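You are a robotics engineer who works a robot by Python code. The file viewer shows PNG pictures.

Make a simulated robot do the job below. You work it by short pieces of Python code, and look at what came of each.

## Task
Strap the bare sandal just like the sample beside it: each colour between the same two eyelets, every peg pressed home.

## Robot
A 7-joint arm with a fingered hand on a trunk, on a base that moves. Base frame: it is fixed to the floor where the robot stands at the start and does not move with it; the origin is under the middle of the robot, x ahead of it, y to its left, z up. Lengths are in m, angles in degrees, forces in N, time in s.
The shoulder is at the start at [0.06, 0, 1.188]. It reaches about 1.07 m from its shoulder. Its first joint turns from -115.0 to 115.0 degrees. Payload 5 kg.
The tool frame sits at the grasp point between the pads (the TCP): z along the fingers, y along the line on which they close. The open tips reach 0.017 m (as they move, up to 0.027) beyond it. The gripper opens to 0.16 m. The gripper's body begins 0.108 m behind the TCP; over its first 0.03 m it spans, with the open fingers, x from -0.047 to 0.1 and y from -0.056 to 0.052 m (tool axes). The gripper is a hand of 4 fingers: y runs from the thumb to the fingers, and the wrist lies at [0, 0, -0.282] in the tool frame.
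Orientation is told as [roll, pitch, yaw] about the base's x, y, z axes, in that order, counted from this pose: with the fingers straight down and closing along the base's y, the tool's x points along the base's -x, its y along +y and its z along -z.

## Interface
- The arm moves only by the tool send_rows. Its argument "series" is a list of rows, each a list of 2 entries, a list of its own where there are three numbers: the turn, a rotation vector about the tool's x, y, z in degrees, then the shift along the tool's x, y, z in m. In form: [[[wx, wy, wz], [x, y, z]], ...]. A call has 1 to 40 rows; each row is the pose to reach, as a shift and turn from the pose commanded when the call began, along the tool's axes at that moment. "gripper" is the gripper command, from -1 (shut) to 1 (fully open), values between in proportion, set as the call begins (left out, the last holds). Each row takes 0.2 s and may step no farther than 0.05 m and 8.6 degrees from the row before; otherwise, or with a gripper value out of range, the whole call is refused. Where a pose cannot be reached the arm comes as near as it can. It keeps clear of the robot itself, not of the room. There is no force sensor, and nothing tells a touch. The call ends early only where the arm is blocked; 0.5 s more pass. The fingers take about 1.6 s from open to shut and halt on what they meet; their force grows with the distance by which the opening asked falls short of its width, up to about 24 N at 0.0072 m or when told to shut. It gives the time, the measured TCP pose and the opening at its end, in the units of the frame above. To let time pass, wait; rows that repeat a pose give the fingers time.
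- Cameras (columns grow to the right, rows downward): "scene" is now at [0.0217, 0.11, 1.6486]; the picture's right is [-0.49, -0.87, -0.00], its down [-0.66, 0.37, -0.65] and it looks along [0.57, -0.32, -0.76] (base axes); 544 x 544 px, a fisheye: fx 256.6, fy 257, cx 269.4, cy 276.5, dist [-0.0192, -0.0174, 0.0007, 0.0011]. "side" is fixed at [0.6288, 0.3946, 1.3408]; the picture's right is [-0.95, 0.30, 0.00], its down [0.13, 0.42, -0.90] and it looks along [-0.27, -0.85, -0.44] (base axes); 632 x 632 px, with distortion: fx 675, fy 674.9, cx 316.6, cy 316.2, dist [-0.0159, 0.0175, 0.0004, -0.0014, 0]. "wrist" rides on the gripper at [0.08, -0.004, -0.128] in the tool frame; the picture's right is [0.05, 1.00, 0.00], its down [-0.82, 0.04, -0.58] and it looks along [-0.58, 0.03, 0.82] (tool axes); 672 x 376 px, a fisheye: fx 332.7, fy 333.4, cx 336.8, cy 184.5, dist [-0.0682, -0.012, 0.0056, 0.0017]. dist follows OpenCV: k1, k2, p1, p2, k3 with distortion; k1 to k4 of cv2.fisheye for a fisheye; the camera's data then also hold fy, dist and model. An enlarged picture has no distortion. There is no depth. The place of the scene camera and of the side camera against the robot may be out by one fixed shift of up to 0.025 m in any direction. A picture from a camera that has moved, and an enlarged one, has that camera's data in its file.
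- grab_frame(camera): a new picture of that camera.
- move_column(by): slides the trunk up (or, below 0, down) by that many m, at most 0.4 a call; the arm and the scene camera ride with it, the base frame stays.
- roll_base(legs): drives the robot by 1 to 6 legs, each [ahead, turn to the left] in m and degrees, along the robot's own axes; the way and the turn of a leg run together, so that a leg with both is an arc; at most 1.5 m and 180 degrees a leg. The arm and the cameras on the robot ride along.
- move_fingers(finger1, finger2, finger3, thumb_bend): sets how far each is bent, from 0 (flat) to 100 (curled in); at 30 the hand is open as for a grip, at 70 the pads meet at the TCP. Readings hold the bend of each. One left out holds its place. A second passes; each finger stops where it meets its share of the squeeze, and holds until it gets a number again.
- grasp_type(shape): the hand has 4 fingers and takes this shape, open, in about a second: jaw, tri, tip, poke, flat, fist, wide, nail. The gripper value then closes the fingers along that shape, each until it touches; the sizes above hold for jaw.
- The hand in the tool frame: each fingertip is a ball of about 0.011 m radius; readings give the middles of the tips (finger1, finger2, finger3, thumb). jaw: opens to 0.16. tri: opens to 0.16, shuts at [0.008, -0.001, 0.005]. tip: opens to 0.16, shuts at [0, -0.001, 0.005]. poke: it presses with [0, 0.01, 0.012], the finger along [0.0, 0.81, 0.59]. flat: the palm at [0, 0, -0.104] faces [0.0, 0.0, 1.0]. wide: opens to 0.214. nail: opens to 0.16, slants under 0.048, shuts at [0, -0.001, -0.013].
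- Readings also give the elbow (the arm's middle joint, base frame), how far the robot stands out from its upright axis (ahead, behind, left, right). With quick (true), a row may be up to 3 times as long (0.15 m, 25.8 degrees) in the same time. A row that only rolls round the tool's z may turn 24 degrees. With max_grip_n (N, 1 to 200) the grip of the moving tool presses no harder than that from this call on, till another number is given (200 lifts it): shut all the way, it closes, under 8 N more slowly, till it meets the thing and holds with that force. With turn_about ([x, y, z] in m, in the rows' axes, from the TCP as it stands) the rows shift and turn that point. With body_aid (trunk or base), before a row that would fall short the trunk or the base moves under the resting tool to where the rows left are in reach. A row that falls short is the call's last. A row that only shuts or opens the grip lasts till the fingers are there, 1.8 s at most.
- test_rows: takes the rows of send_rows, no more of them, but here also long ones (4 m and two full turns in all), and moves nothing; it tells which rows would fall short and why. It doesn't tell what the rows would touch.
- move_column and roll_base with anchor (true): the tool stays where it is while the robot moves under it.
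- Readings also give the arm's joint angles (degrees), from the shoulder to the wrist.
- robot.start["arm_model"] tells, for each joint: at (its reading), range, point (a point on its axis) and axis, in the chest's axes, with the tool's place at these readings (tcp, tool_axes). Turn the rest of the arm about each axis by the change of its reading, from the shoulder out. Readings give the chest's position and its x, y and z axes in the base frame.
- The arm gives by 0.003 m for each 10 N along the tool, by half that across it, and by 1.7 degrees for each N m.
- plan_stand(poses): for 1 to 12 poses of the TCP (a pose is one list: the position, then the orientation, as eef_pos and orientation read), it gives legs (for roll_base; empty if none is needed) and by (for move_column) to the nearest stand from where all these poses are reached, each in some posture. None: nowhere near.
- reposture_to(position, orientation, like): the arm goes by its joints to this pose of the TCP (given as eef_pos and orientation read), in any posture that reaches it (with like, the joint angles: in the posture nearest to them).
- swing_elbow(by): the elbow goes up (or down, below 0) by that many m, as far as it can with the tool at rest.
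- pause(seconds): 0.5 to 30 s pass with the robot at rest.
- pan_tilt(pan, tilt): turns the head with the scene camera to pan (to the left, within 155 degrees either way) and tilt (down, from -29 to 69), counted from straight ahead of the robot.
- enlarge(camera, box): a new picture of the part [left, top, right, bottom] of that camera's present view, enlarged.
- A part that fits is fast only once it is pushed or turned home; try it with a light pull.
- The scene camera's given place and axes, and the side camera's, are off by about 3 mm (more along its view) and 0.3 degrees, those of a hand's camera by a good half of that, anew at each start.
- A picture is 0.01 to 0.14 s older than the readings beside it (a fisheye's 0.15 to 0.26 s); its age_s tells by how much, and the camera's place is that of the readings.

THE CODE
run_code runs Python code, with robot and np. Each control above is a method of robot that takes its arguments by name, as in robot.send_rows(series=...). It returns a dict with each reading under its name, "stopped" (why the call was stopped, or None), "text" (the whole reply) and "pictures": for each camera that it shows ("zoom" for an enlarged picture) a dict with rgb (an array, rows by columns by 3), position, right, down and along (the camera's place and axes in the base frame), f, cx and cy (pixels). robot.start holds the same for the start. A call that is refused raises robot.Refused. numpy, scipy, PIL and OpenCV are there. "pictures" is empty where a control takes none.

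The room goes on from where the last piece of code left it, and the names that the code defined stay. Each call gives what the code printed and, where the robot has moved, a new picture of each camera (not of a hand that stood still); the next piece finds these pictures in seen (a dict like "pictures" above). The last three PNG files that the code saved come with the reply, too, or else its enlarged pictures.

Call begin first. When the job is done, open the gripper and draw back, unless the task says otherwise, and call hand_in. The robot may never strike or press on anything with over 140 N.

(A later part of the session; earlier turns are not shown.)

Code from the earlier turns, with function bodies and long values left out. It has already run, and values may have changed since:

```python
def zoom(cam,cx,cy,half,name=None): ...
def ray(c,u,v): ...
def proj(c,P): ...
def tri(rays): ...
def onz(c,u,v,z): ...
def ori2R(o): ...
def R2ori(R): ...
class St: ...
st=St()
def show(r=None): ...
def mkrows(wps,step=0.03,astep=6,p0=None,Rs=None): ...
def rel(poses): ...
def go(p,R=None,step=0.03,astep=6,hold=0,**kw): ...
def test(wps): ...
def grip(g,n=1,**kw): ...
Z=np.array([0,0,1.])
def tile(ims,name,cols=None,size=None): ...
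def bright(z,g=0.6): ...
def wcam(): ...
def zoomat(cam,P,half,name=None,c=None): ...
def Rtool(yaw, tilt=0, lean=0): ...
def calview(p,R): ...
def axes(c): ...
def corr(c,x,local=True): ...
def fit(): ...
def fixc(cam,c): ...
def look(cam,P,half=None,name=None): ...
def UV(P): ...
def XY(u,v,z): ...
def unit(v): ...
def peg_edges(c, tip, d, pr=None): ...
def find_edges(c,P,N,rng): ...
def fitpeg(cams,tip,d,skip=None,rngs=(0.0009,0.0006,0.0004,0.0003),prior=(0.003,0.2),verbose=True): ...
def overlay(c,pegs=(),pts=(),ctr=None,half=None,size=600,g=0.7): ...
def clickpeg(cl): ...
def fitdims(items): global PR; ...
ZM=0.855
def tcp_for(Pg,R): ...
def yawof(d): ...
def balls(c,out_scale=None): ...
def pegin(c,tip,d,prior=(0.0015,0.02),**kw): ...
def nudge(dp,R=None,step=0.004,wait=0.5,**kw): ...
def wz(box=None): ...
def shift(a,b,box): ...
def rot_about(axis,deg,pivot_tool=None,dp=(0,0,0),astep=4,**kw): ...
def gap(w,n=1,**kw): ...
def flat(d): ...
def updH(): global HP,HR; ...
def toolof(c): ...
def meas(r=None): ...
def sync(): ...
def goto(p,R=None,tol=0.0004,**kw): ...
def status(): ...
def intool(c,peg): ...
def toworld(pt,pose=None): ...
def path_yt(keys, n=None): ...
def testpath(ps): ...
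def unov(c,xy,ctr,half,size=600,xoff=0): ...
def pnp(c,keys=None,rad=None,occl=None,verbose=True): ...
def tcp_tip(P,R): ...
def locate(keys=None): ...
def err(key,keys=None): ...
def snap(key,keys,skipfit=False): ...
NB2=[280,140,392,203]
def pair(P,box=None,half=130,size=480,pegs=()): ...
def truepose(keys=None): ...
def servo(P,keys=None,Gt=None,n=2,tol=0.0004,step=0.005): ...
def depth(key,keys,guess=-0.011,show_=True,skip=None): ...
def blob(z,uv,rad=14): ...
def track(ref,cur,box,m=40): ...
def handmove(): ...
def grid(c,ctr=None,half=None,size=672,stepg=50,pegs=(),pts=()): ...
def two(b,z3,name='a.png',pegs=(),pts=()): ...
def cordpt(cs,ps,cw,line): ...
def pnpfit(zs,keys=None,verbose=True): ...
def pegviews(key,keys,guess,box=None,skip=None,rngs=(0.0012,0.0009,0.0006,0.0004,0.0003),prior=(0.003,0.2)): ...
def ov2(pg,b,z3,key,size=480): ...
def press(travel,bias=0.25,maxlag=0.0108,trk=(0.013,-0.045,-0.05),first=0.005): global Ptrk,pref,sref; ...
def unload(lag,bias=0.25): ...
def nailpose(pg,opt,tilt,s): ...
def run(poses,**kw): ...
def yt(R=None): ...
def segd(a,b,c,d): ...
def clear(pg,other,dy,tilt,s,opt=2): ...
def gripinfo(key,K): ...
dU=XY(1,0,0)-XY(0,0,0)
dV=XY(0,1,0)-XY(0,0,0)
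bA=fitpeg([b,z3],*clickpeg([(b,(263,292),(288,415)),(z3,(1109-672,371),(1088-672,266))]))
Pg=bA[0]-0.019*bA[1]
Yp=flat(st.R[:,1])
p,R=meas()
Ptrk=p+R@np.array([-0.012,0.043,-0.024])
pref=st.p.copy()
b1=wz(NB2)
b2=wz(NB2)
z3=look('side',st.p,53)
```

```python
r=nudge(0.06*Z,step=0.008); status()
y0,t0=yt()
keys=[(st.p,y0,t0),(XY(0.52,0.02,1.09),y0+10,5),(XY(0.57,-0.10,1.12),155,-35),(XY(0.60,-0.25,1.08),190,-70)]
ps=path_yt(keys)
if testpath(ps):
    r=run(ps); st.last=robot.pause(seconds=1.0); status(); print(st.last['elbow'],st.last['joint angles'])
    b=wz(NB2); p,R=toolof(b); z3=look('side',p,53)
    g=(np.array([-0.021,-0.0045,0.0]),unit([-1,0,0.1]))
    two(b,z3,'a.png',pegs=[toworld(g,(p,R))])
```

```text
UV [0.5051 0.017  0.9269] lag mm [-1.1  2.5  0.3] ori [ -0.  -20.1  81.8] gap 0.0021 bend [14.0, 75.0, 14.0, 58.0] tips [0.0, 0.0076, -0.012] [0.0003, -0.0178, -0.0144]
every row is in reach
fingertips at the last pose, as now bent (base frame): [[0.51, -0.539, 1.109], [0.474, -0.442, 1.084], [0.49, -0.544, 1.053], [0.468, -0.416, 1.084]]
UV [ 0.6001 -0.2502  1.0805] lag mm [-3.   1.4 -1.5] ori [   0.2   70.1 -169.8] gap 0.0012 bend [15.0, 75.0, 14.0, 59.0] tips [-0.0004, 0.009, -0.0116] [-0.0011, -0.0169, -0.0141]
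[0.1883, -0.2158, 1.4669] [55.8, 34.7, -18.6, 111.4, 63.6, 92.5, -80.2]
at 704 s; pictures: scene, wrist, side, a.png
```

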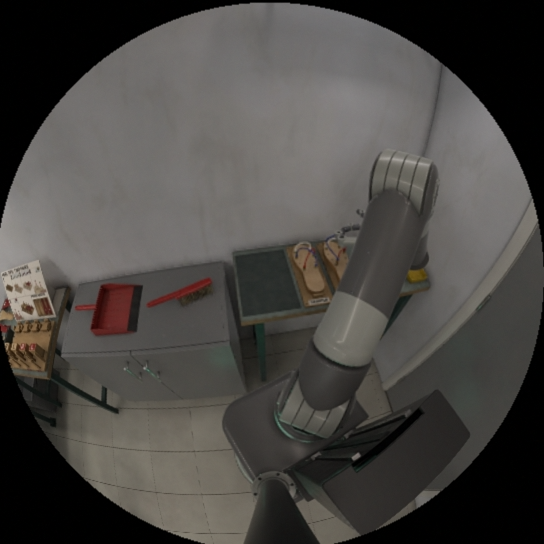

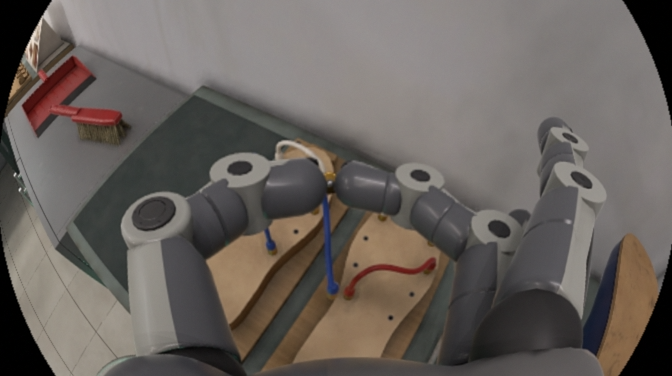

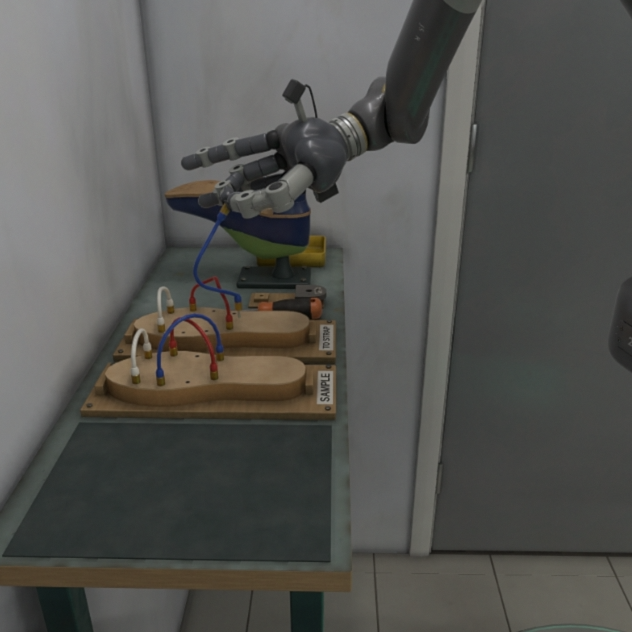

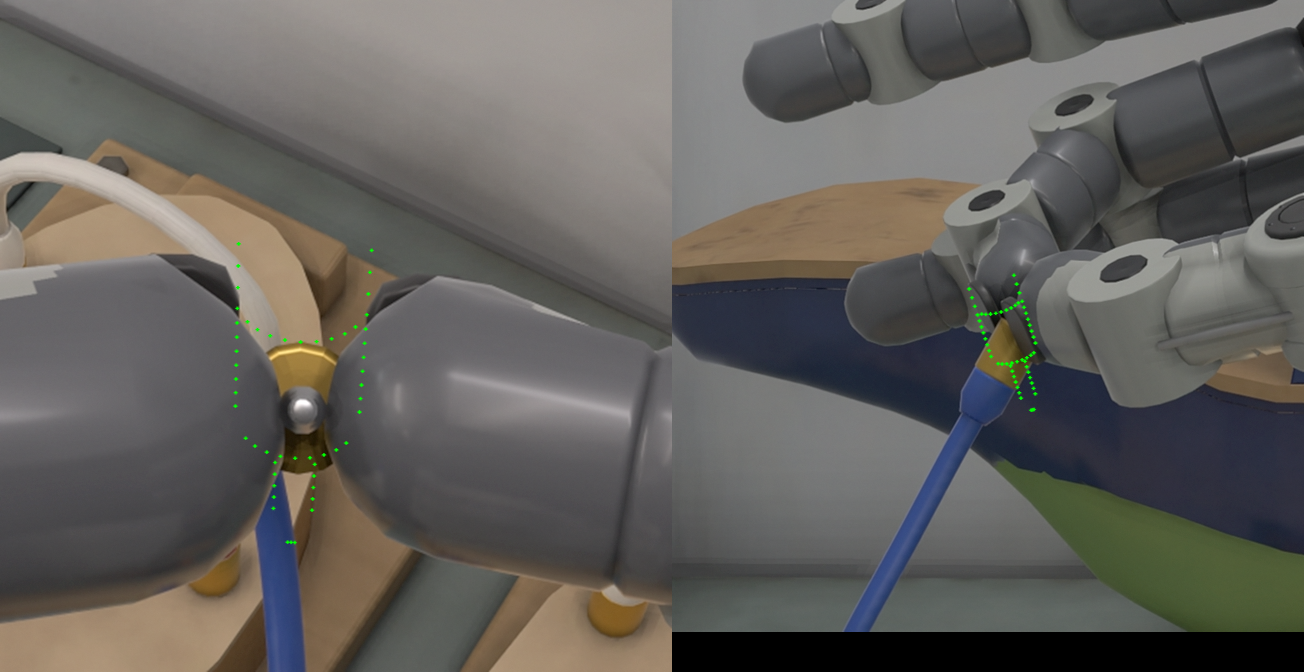

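```python
z3=look('side',XY(0.62,-0.24,0.95),90); b=look('wrist',XY(0.60,-0.25,0.92),110)
two(b,z3,'a.png')
```

```text
at 705 s; pictures: a.png
```

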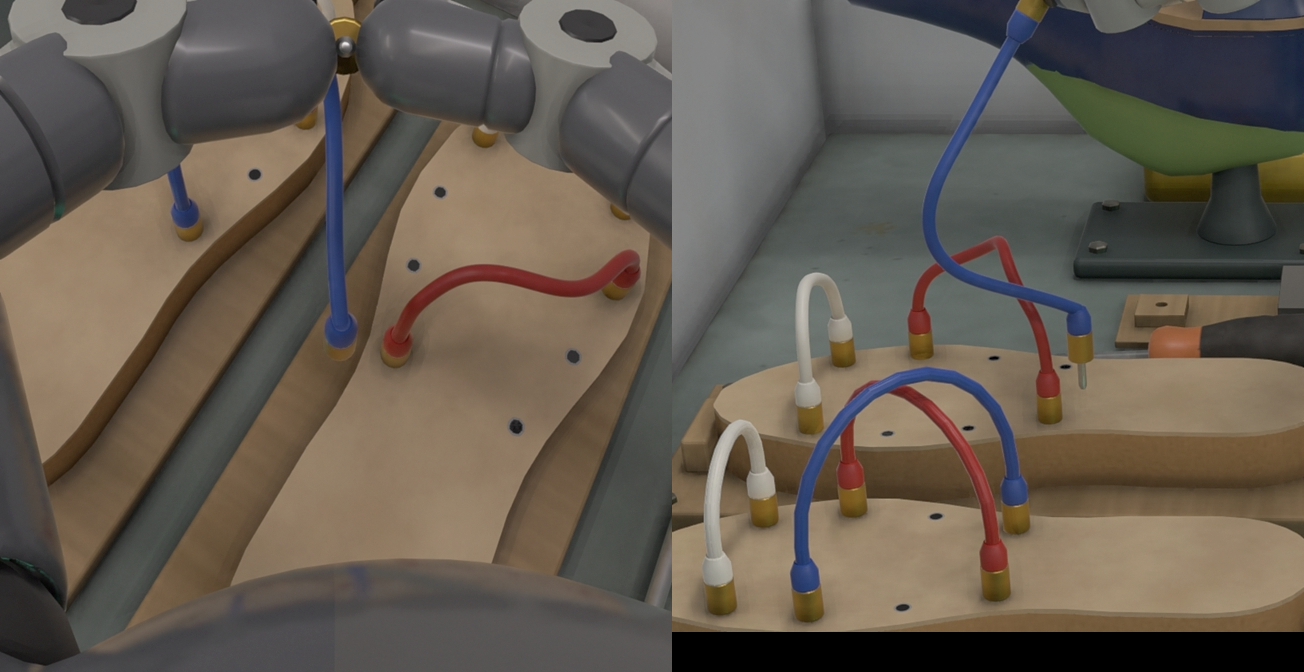

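```python
keys=[(st.p,190,-70),(XY(0.595,-0.25,1.16),190,-66),(XY(0.56,-0.10,1.17),205,-40),(XY(0.53,0.05,1.15),235,-25)]
ps=[]
for a_,b_ in zip(keys[:-1],keys[1:]):
    n=int(max(np.linalg.norm(b_[0]-a_[0])/0.012,np.hypot(b_[1]-a_[1],b_[2]-a_[2])/3))+1
    ps+=[(a_[0]+(b_[0]-a_[0])*i/n,Rtool(a_[1]+(b_[1]-a_[1])*i/n,a_[2]+(b_[2]-a_[2])*i/n)) for i in range(1,n+1)]
print(len(ps))
if testpath(ps):
    r=run(ps); st.last=robot.pause(seconds=1.0); status(); print(st.last['elbow'])
    b=wz(NB2); z3=look('side',st.p-0.08*Z,170)
    two(b,z3,'a.png')
```

```text
33
every row is in reach
fingertips at the last pose, as now bent (base frame): [[0.619, -0.167, 1.165], [0.519, -0.134, 1.159], [0.589, -0.211, 1.139], [0.497, -0.12, 1.162]]
UV [0.5297 0.0502 1.149 ] lag mm [-2.6  1.   0. ] ori [   0.1   24.7 -125. ] gap 0.0012 bend [15.0, 75.0, 14.0, 59.0] tips [-0.0004, 0.009, -0.0116] [-0.0011, -0.0169, -0.0141]
[0.1313, -0.033, 1.5526]
at 714 s; pictures: scene, wrist, side, a.png
```

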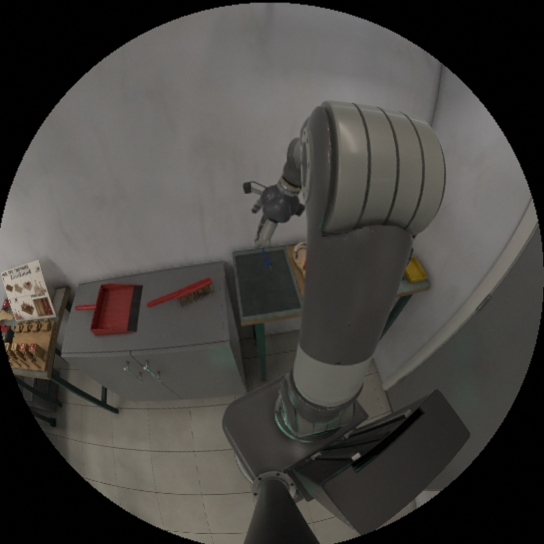

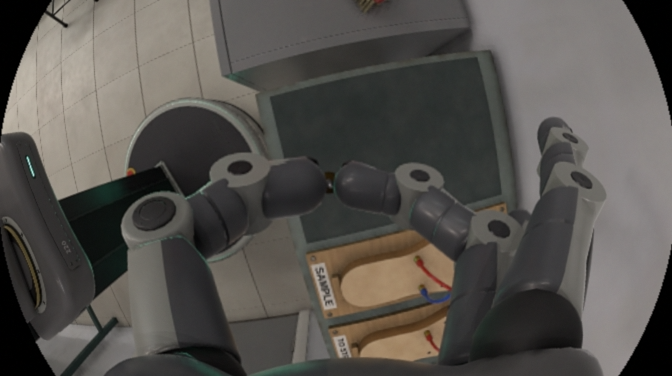

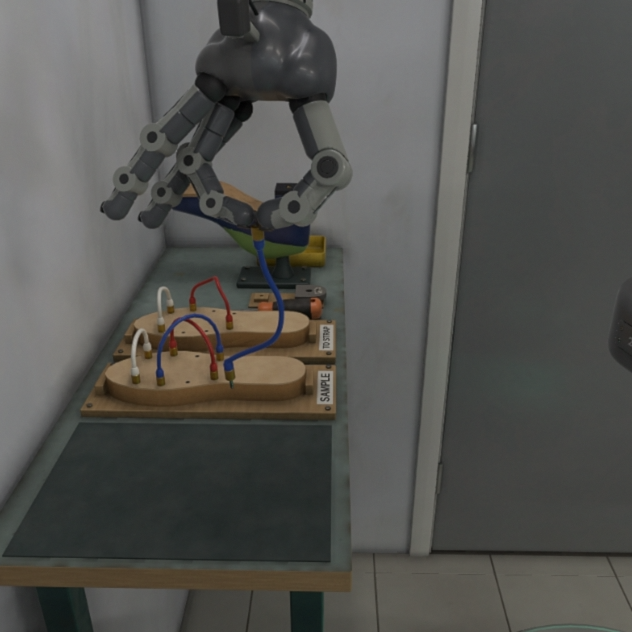

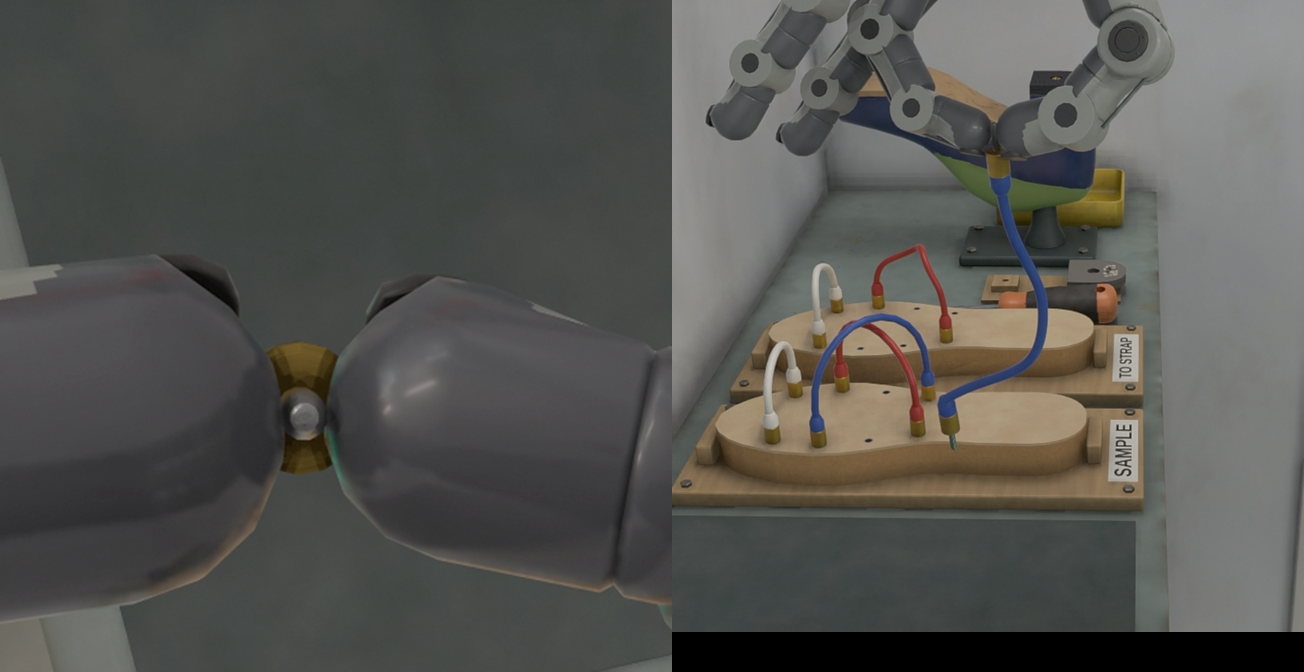

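```python
def slow(keys,ds=0.012,da=3):
    ps=[]
    for a_,b_ in zip(keys[:-1],keys[1:]):
        n=int(max(np.linalg.norm(b_[0]-a_[0])/ds,np.hypot(b_[1]-a_[1],b_[2]-a_[2])/da))+1
        ps+=[(a_[0]+(b_[0]-a_[0])*i/n,Rtool(a_[1]+(b_[1]-a_[1])*i/n,a_[2]+(b_[2]-a_[2])*i/n)) for i in range(1,n+1)]
    return ps
ps=slow([(st.p,235,-25),(XY(0.545,0.06,1.06),250,-10),(XY(0.55,0.07,1.04),255,10)])
if testpath(ps):
    r=run(ps); st.last=robot.pause(seconds=1.5); status(); print(st.last['elbow'])
    b=look('wrist',st.p-0.1*Z,150); z3=look('side',st.p-0.09*Z,150)
    two(b,z3,'a.png')
```

```text
every row is in reach
fingertips at the last pose, as now bent (base frame): [[0.654, -0.112, 1.038], [0.548, -0.113, 1.05], [0.639, -0.169, 1.047], [0.524, -0.106, 1.052]]
UV [0.5506 0.0709 1.0397] lag mm [-3.5  0.3 -0.6] ori [   0.2  -10.1 -104.7] gap 0.0005 bend [15.0, 75.0, 14.0, 59.0] tips [-0.0004, 0.009, -0.0116] [0.0006, -0.0165, -0.0127]
[0.2231, -0.0032, 1.5245]
at 721 s; pictures: scene, wrist, side, a.png
```

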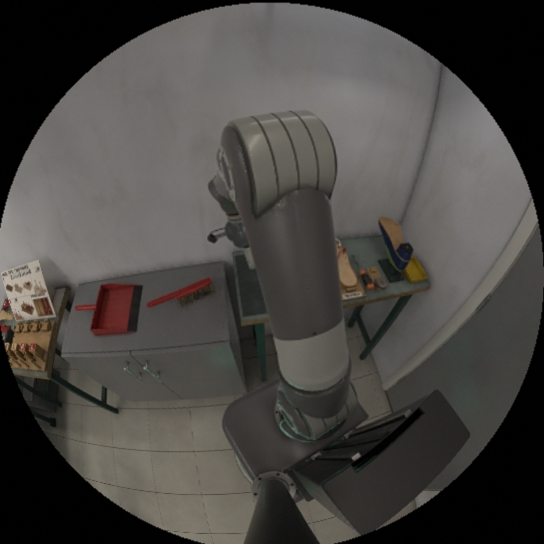

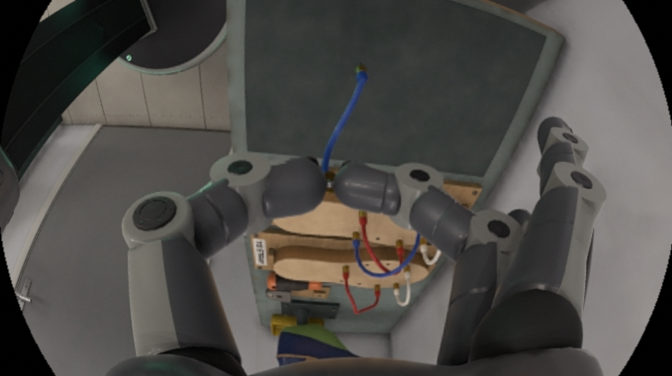

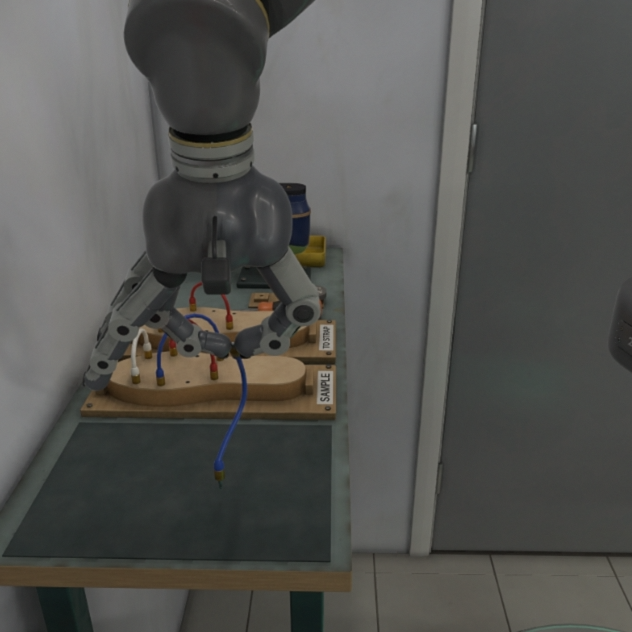

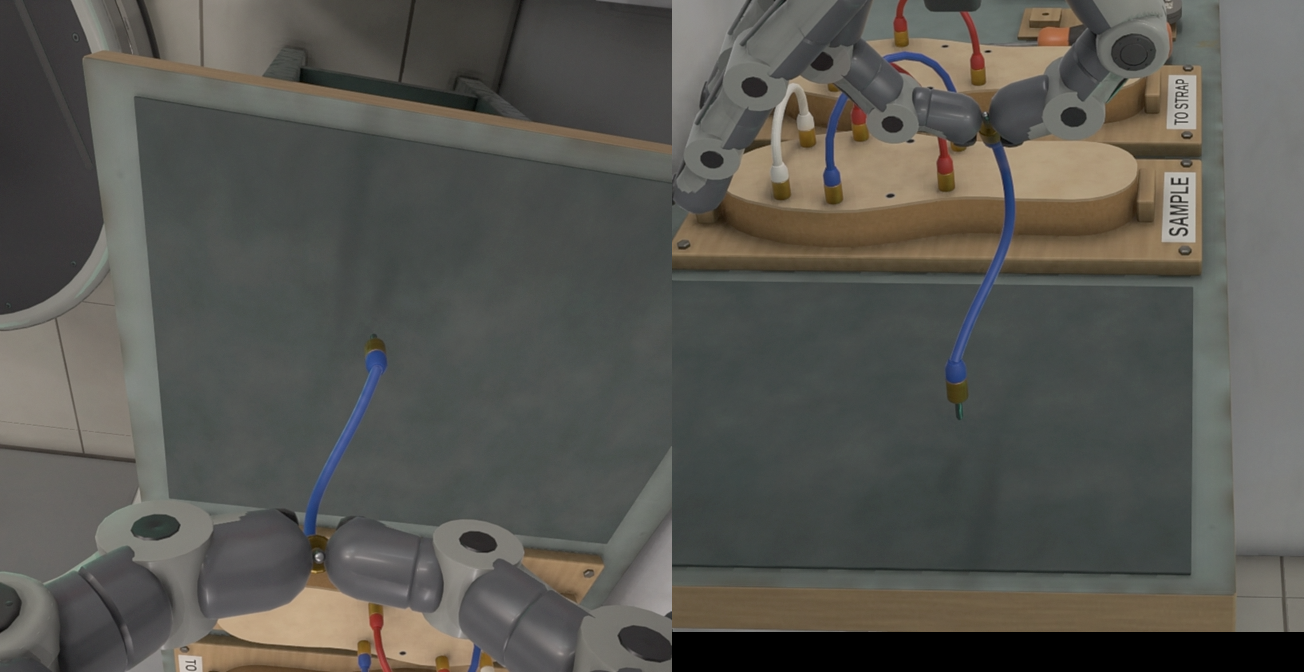

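```python
t,e=tri([ray(b,374,335),ray(z3,959-672,418)]); print(UV(t),e)
r=robot.move_fingers(finger1=0,finger3=0); st.last=r; print(r['bend'])
d=XY(0.572,0.06,ZM+0.001)-t; print(UV(d))
r=nudge(d,step=0.006); status()
ims=[overlay(look('side',XY(0.54,0.04,0.92),130),size=480)]
r=nudge(-0.040*Z-0.020*dV-0.018*dU,step=0.005); status()
ims.append(overlay(look('side',XY(0.54,0.04,0.92),130),size=480))
r=nudge(-0.040*Z-0.010*dV-0.018*dU,step=0.005); status()
ims.append(overlay(look('side',XY(0.54,0.04,0.92),130),size=480))
tile(ims,'a.png',size=480)
```

```text
[0.5713 0.0535 0.8766] [np.float64(0.0009304703190080816), np.float64(0.0009304703190083475)]
[8.0, 75.0, 8.0, 59.0]
[ 0.0007  0.0065 -0.0206]
UV [0.5488 0.0762 1.0188] lag mm [-1.   1.5 -0.4] ori [  -0.   -10.1 -104.7] gap 0.1246 bend [7.0, 75.0, 6.0, 59.0] tips [-0.0004, 0.009, -0.0116] [-0.0001, -0.0165, -0.014]
UV [0.5319 0.0567 0.979 ] lag mm [-2.1  0.9 -0.5] ori [   0.   -10.1 -104.6] gap 0.1246 bend [7.0, 75.0, 6.0, 59.0] tips [-0.0004, 0.009, -0.0116] [-0.0001, -0.0165, -0.014]
UV [0.5143 0.046  0.939 ] lag mm [-2.5  1.6 -0.6] ori [   0.1  -10.2 -104.7] gap 0.1246 bend [7.0, 75.0, 6.0, 59.0] tips [-0.0004, 0.009, -0.0116] [-0.0001, -0.0165, -0.014]
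at 729 s; pictures: scene, wrist, side, a.png
```

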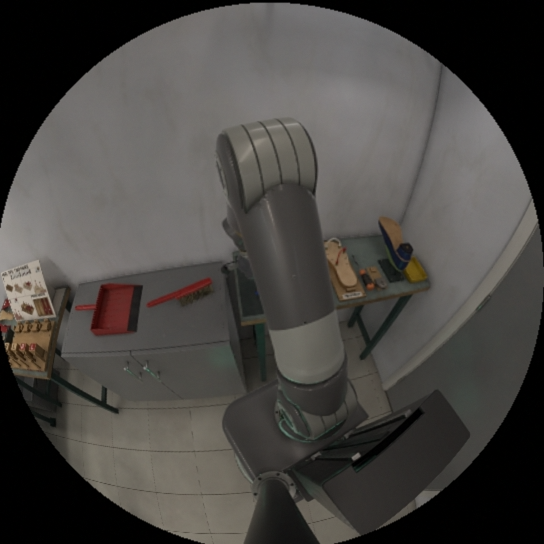

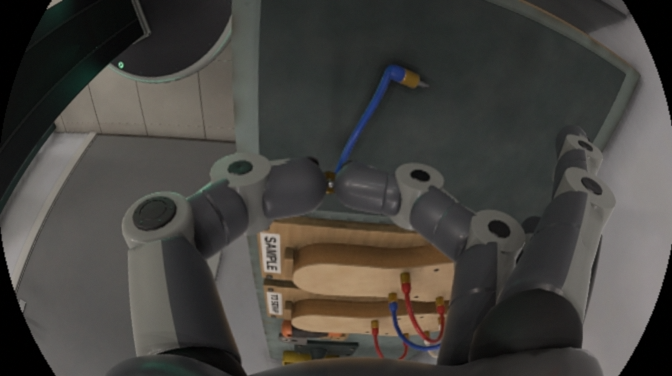

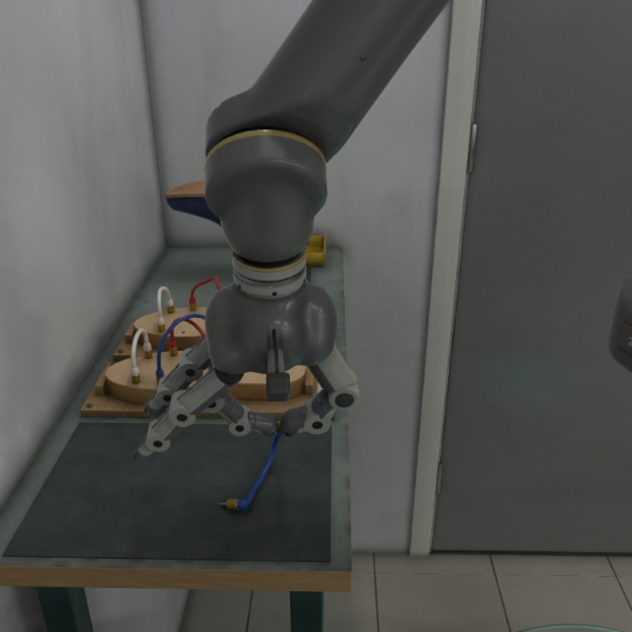

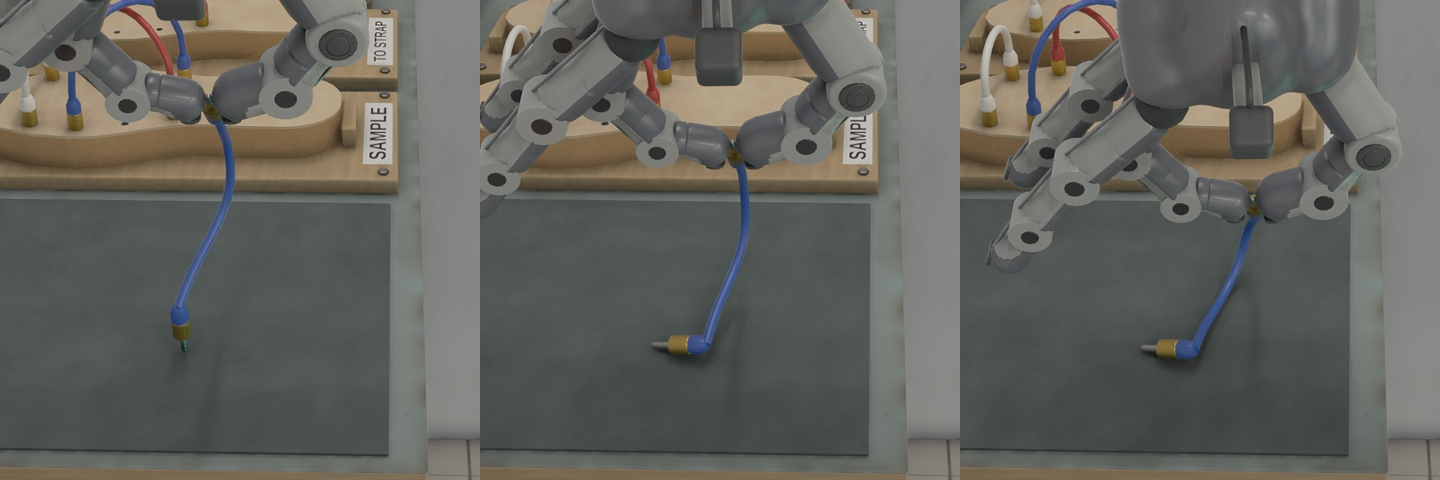

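```python
r=go(XY(0.560,0.070,1.00),step=0.008); r=go(XY(0.585,0.075,1.028),step=0.006); st.last=robot.pause(seconds=1.0)
ims=[overlay(look('side',XY(0.56,0.04,0.92),130),size=480)]
r=go(XY(0.583,0.070,1.012),step=0.005); r=go(XY(0.575,0.040,0.975),step=0.005); st.last=robot.pause(seconds=0.5)
ims.append(overlay(look('side',XY(0.56,0.04,0.92),130),size=480))
r=go(XY(0.530,0.030,0.925),step=0.005); st.last=robot.pause(seconds=0.5); status()
ims.append(overlay(look('side',XY(0.56,0.04,0.92),130),size=480))
tile(ims,'a.png',size=480)
```

```text
UV [0.5293 0.0303 0.9235] lag mm [-2.2  0.9  0.5] ori [   0.2  -10.1 -104.6] gap 0.1246 bend [7.0, 75.0, 6.0, 59.0] tips [-0.0004, 0.009, -0.0116] [-0.0001, -0.0165, -0.014]
at 742 s; pictures: scene, wrist, side, a.png
```

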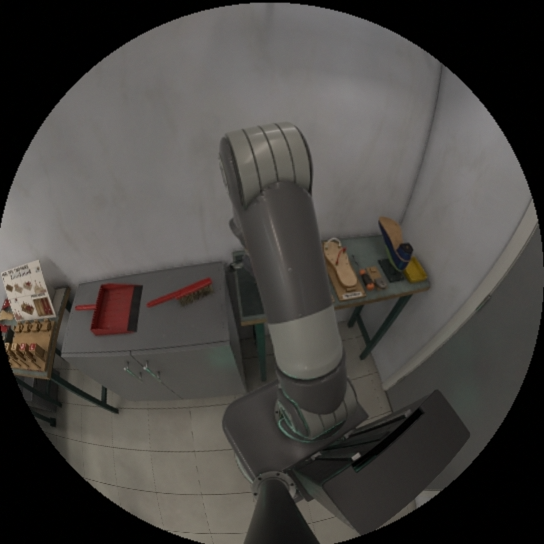

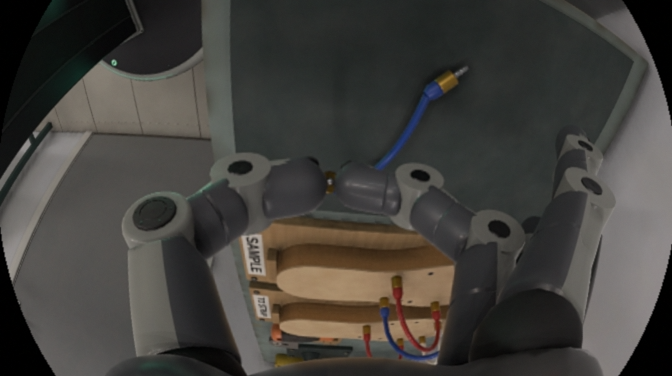

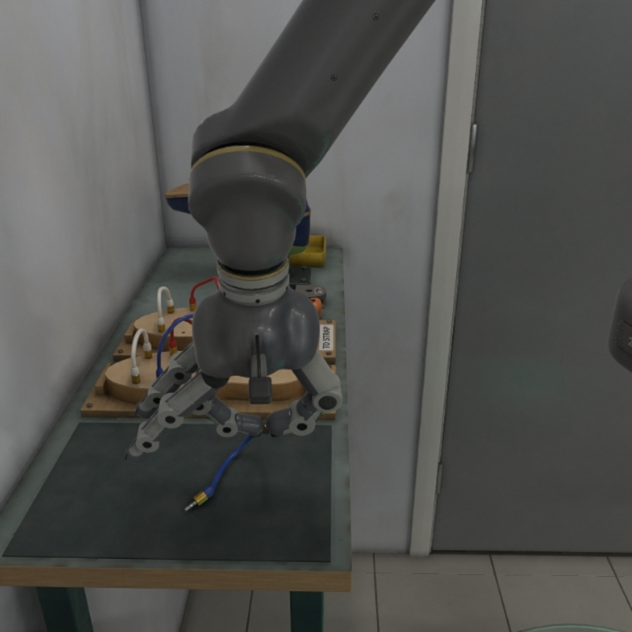

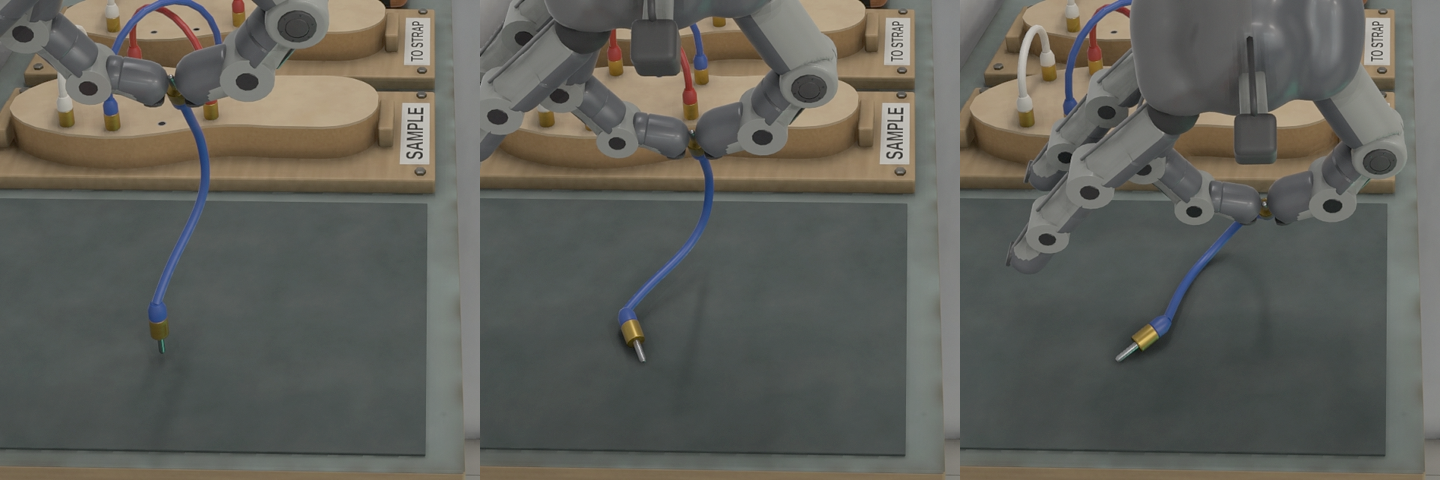

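```python
r=go(XY(0.513,0.035,0.890),step=0.004); st.last=robot.pause(seconds=0.5)
ims=[overlay(look('side',XY(0.54,0.02,0.88),90),size=480)]
r=go(XY(0.510,0.043,0.868),step=0.003); st.last=robot.pause(seconds=0.5); status()
ims.append(overlay(look('side',XY(0.54,0.02,0.88),90),size=480)); ims.append(overlay(wz([240,110,432,218]),size=480))
tile(ims,'a.png',size=480)
```

```text
UV [0.5088 0.0427 0.868 ] lag mm [-1.7  1.5 -1. ] ori [  -0.   -10.2 -104.7] gap 0.1247 bend [7.0, 75.0, 6.0, 59.0] tips [-0.0004, 0.009, -0.0116] [-0.0001, -0.0165, -0.014]
at 747 s; pictures: scene, wrist, side, a.png
```

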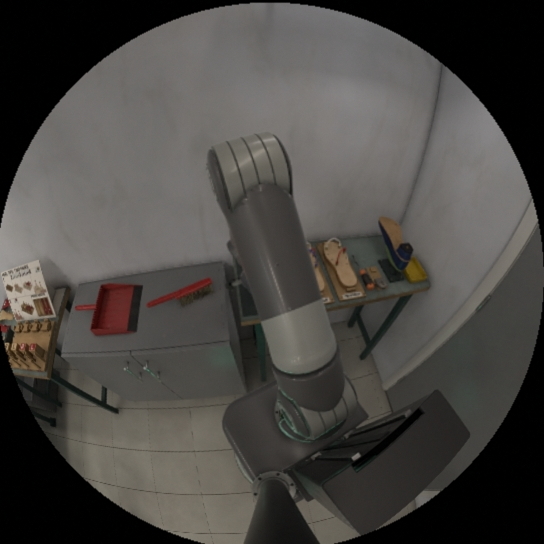

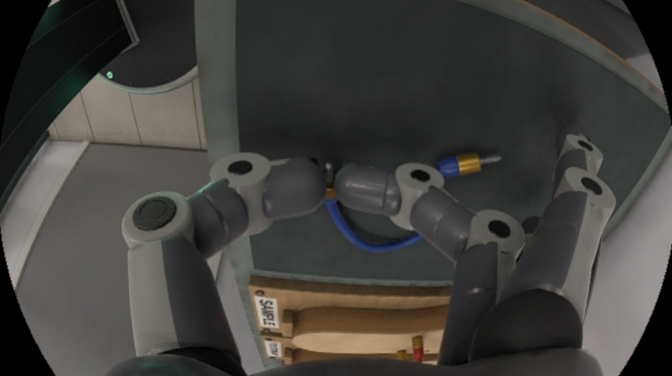

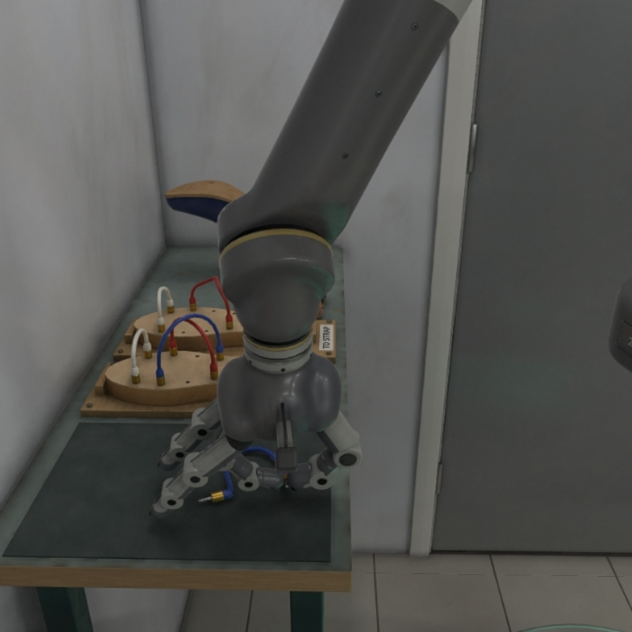

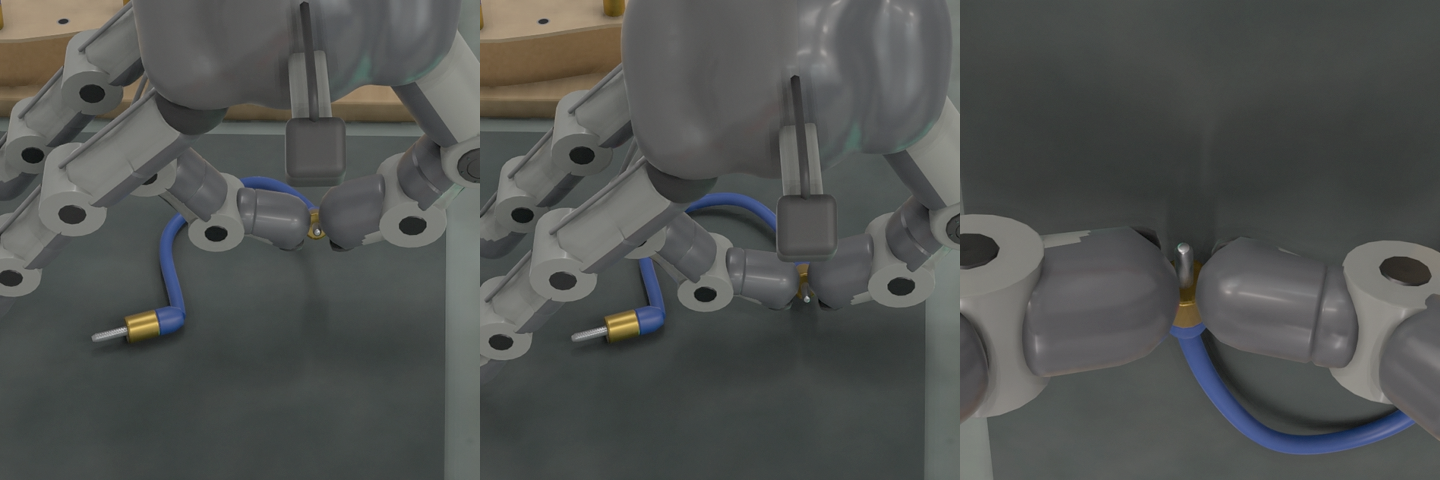

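```python
r=nudge(-0.006*Z,step=0.002); status()
r=gap(0.02)
r=nudge(0.02*Z,step=0.004); r=go(XY(0.545,0.0,0.97),Rtool(250,0),step=0.015); st.last=robot.pause(seconds=0.5); status()
Pb=XY(0.545,0.02,0.86)
b=look('wrist',Pb,120); z3=look('side',Pb,80)
two(b,z3,'a.png')
```

```text
UV [0.5101 0.0424 0.8614] lag mm [-3.   1.8 -0.4] ori [   0.1  -10.1 -104.6] gap 0.1247 bend [7.0, 75.0, 6.0, 59.0] tips [-0.0004, 0.009, -0.0116] [-0.0001, -0.0165, -0.014]
UV [ 0.5448 -0.0001  0.9705] lag mm [-2.7  1.2 -1.5] ori [   0.    -0.2 -109.9] gap 0.0195 bend [2.0, 70.0, 1.0, 56.0] tips [0.0002, 0.0198, -0.0106] [-0.0002, -0.0227, -0.0135]
at 755 s; pictures: scene, wrist, side, a.png
```

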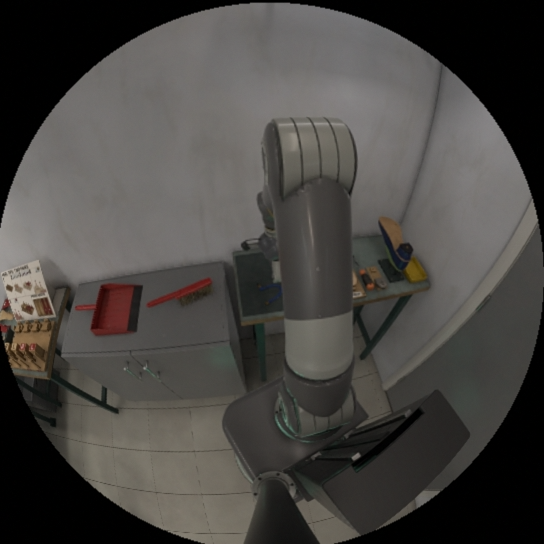

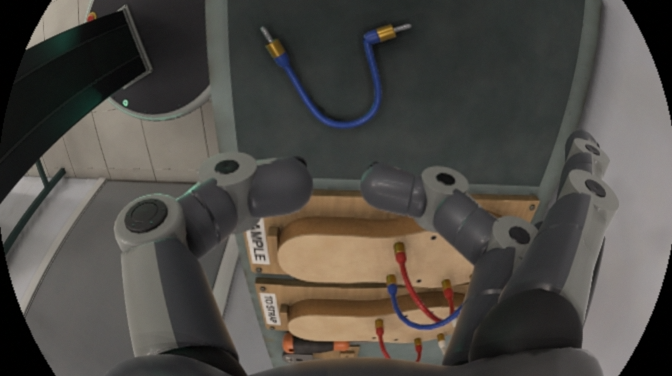

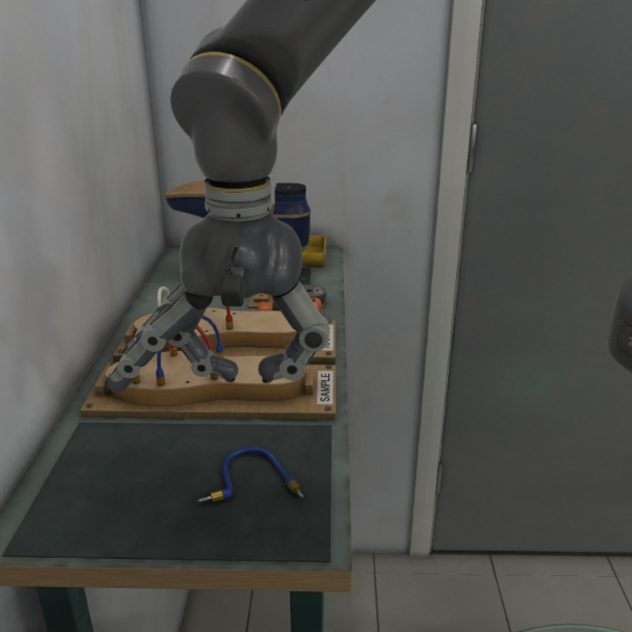

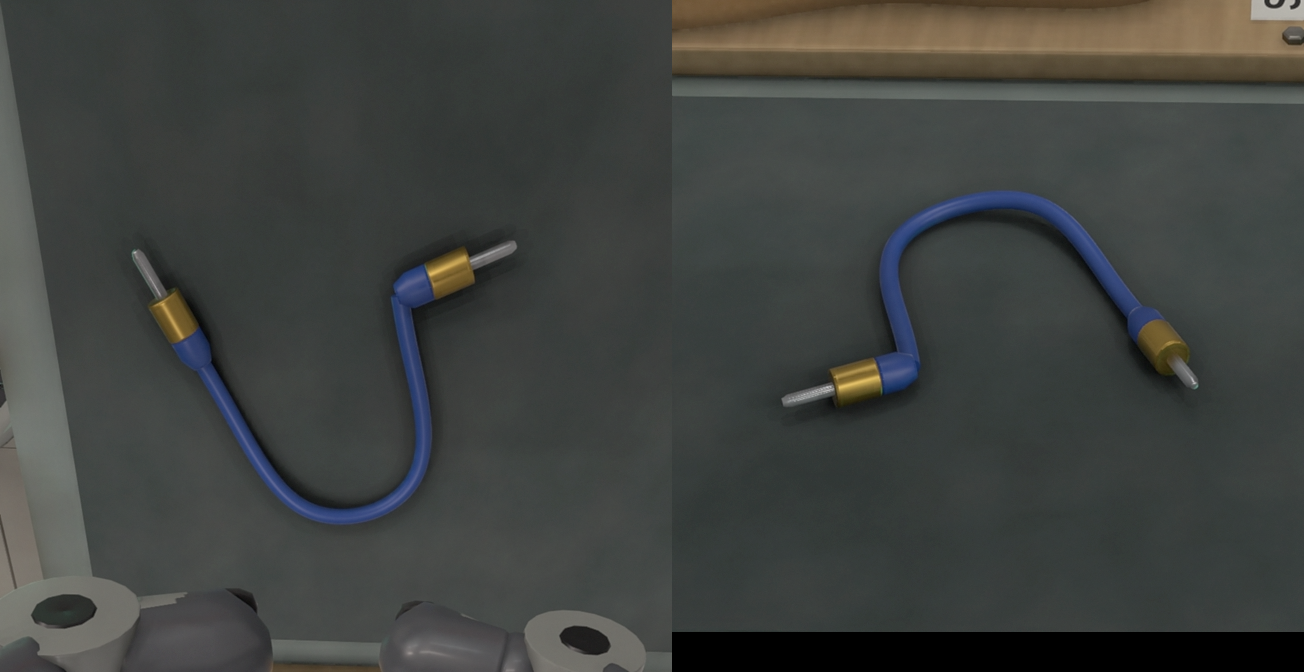

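```python
bA=fitpeg([b,z3],*clickpeg([(b,(135,252),(204,366)),(z3,(1196-672,386),(1136-672,311))]))
bB=fitpeg([b,z3],*clickpeg([(b,(515,245),(398,295)),(z3,(783-672,402),(916-672,368))]))
for tilt in (10,15,20):
    Pt,Rp,th,f1=clear(bA,bB,0,tilt,0.010); print(tilt,UV(Pt),round(th*1000,1),f1,yt(Rp),'cam',UV(Pt+Rp@np.array([0.1,0,-0.128])))
Pt,Rp,th,f1=clear(bA,bB,0,15,0.010); yb,tb=yt(Rp)
ps=path_yt([(st.p,250,0),(XY(0.55,0.04,1.02),240,0),(XY(0.53,0.04,1.02),125,0)])
if testpath(ps):
    r=run(ps)
    ps=path_yt([(st.p,125,0),(Pt+0.10*Z,yb,12),(Pt+0.025*Z,yb,15)])
    if testpath(ps):
        r=run(ps); r=goto(Pt+0.018*Z,Rp); status(); show(); print(st.last['elbow'])
        b2=look('wrist',bA[0]-0.019*bA[1],90); z3=look('side',bA[0]-0.019*bA[1],53)
        p,R=toolof(b2); Pn=p+R@np.array([0,-0.0013,-0.0015])
        two(b2,z3,'a.png',pegs=[bA,bB],pts=[Pn]+balls(z3))
```

```text
click len 0.0351 [0.0007 0.0007 0.0006 0.0006]
fit n [51, 56] med res px 0.28 tipUV [0.4876 0.0506 0.8636] dUV [-0.4753  0.8759  0.0826]
click len 0.035 [0.0005 0.0005 0.001  0.001 ]
fit n [53, 56] med res px 0.24 tipUV [0.5942 0.0556 0.8608] dUV [ 0.9173  0.3978 -0.0208]
10 [0.4973 0.0301 0.8554] 15.8 [ 0.4036 -0.0571  0.864 ] (np.float64(99.48616566802946), np.float64(9.999999999999998)) cam [ 0.5549 -0.076   0.9641]
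15 [0.4972 0.0302 0.8558] 15.0 [ 0.4038 -0.0576  0.8616] (np.float64(99.48616566802946), np.float64(15.000000000000002)) cam [ 0.5591 -0.0838  0.9536]
20 [0.4972 0.0303 0.8563] 14.1 [ 0.4039 -0.0578  0.8592] (np.float64(99.48616566802946), np.float64(20.0)) cam [ 0.5629 -0.0907  0.9424]
every row is in reach
fingertips at the last pose, as now bent (base frame): [[0.427, -0.231, 1.033], [0.495, -0.146, 1.03], [0.392, -0.182, 1.034], [0.53, -0.122, 1.033]]
every row is in reach
fingertips at the last pose, as now bent (base frame): [[0.36, -0.187, 0.886], [0.458, -0.14, 0.89], [0.35, -0.13, 0.902], [0.5, -0.134, 0.893]]
UV [0.4964 0.031  0.8714] lag mm [ 0.8 -0.8  2.4] ori [ -0.  -15.   99.4] gap 0.0195 bend [2.0, 70.0, 1.0, 56.0] tips [0.0002, 0.0198, -0.0106] [-0.0002, -0.0227, -0.0135]
t 765.1 pos [0.4795, -0.1341, 0.8706] ori [-0.1, -15.0, 99.4] gap 0.0195 q [5.1, 37.2, -23.9, 116.3, 24.7, 52.9, 99.3] stopped None
[0.3184, -0.0398, 1.455]
at 765 s; pictures: scene, wrist, side, a.png
```

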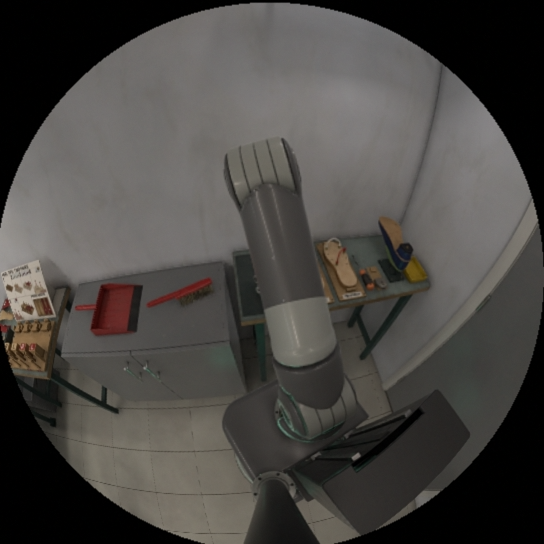

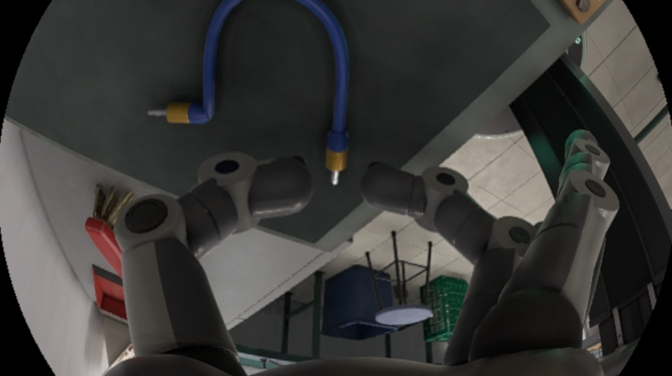

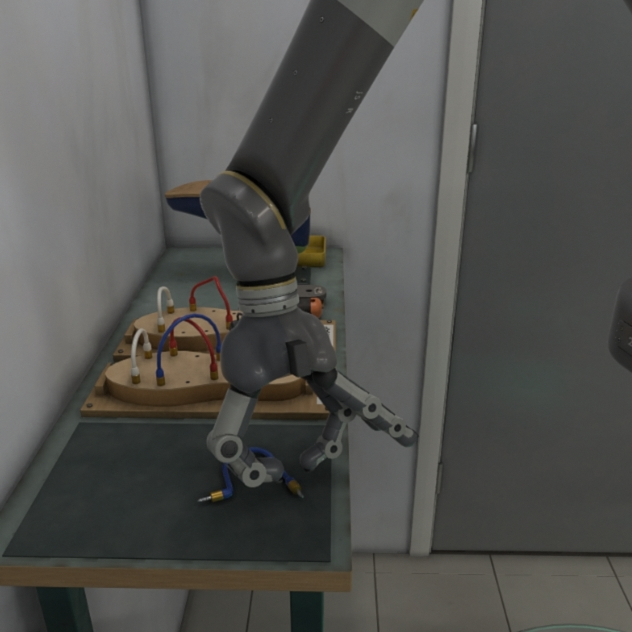

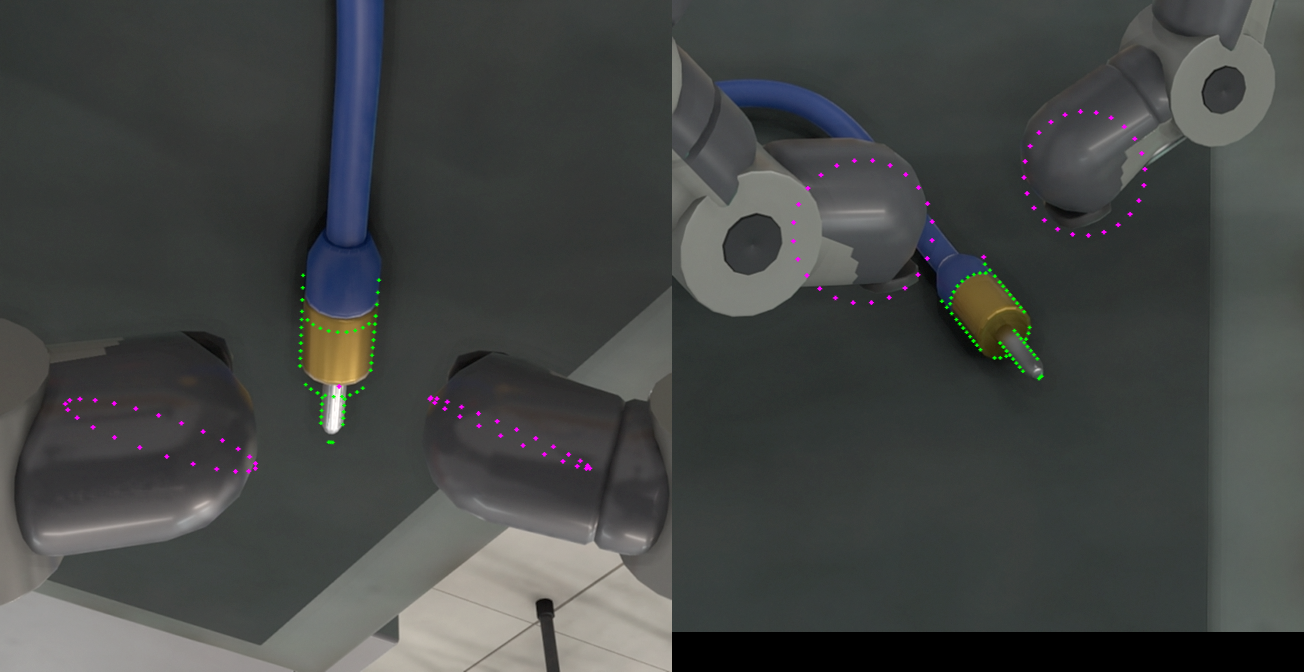

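```python
status()
r=nudge(-0.012*Z,step=0.003); status()
Pg=bA[0]-0.019*bA[1]; p,R=meas(); Ptrk=p+R@np.array([-0.012,0.043,-0.024]); sref=look('side',Pg,53); pref=st.p.copy()
for i in range(9):
    r=nudge(-0.0014*Z,step=0.001); m=handmove()
    if (pref-st.p)[2]+m[1]/1000>0.0022: break
status()
b2=wz(NB2); z3=look('side',Pg,53)
two(b2,z3,'a.png',pts=[Ptrk])
```

```text
UV [0.4964 0.031  0.8714] lag mm [ 0.8 -0.8  2.4] ori [ -0.  -15.   99.4] gap 0.0195 bend [2.0, 70.0, 1.0, 56.0] tips [0.0002, 0.0198, -0.0106] [-0.0002, -0.0227, -0.0135]
UV [0.4978 0.0302 0.8605] lag mm [-0.6  0.   1.3] ori [ -0.2 -15.1  99.5] gap 0.0195 bend [2.0, 70.0, 1.0, 56.0] tips [0.0002, 0.0198, -0.0106] [-0.0002, -0.0227, -0.0135]
cmd mm [ 0.   0.  -1.4] seen (u,z) mm [ 0.1  -2.04] 0.99 ori [-0.1, -15.0, 99.4] gap 0.0195
cmd mm [ 0.   0.  -2.8] seen (u,z) mm [ 0.17 -3.  ] 1.0 ori [-0.1, -15.0, 99.4] gap 0.0195
cmd mm [ 0.   0.  -4.2] seen (u,z) mm [ 0.24 -3.96] 0.99 ori [-0.1, -15.0, 99.4] gap 0.0195
cmd mm [ 0.   0.  -5.6] seen (u,z) mm [ 0.23 -5.5 ] 0.99 ori [-0.1, -15.0, 99.4] gap 0.0195
cmd mm [ 0.  0. -7.] seen (u,z) mm [ 0.3  -6.22] 0.99 ori [-0.1, -14.9, 99.4] gap 0.0198
cmd mm [ 0.   0.  -8.4] seen (u,z) mm [ 0.12 -6.67] 0.99 ori [-0.1, -14.9, 99.5] gap 0.0204
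cmd mm [ 0.   0.  -9.8] seen (u,z) mm [ 0.07 -6.91] 0.99 ori [-0.1, -14.9, 99.5] gap 0.021
UV [0.4986 0.0316 0.8525] lag mm [-1.4 -1.4 -0.5] ori [ -0.  -15.   99.4] gap 0.021 bend [2.0, 71.0, 1.0, 56.0] tips [0.0001, 0.021, -0.0114] [-0.0002, -0.0221, -0.0141]
at 775 s; pictures: scene, wrist, side, a.png
```

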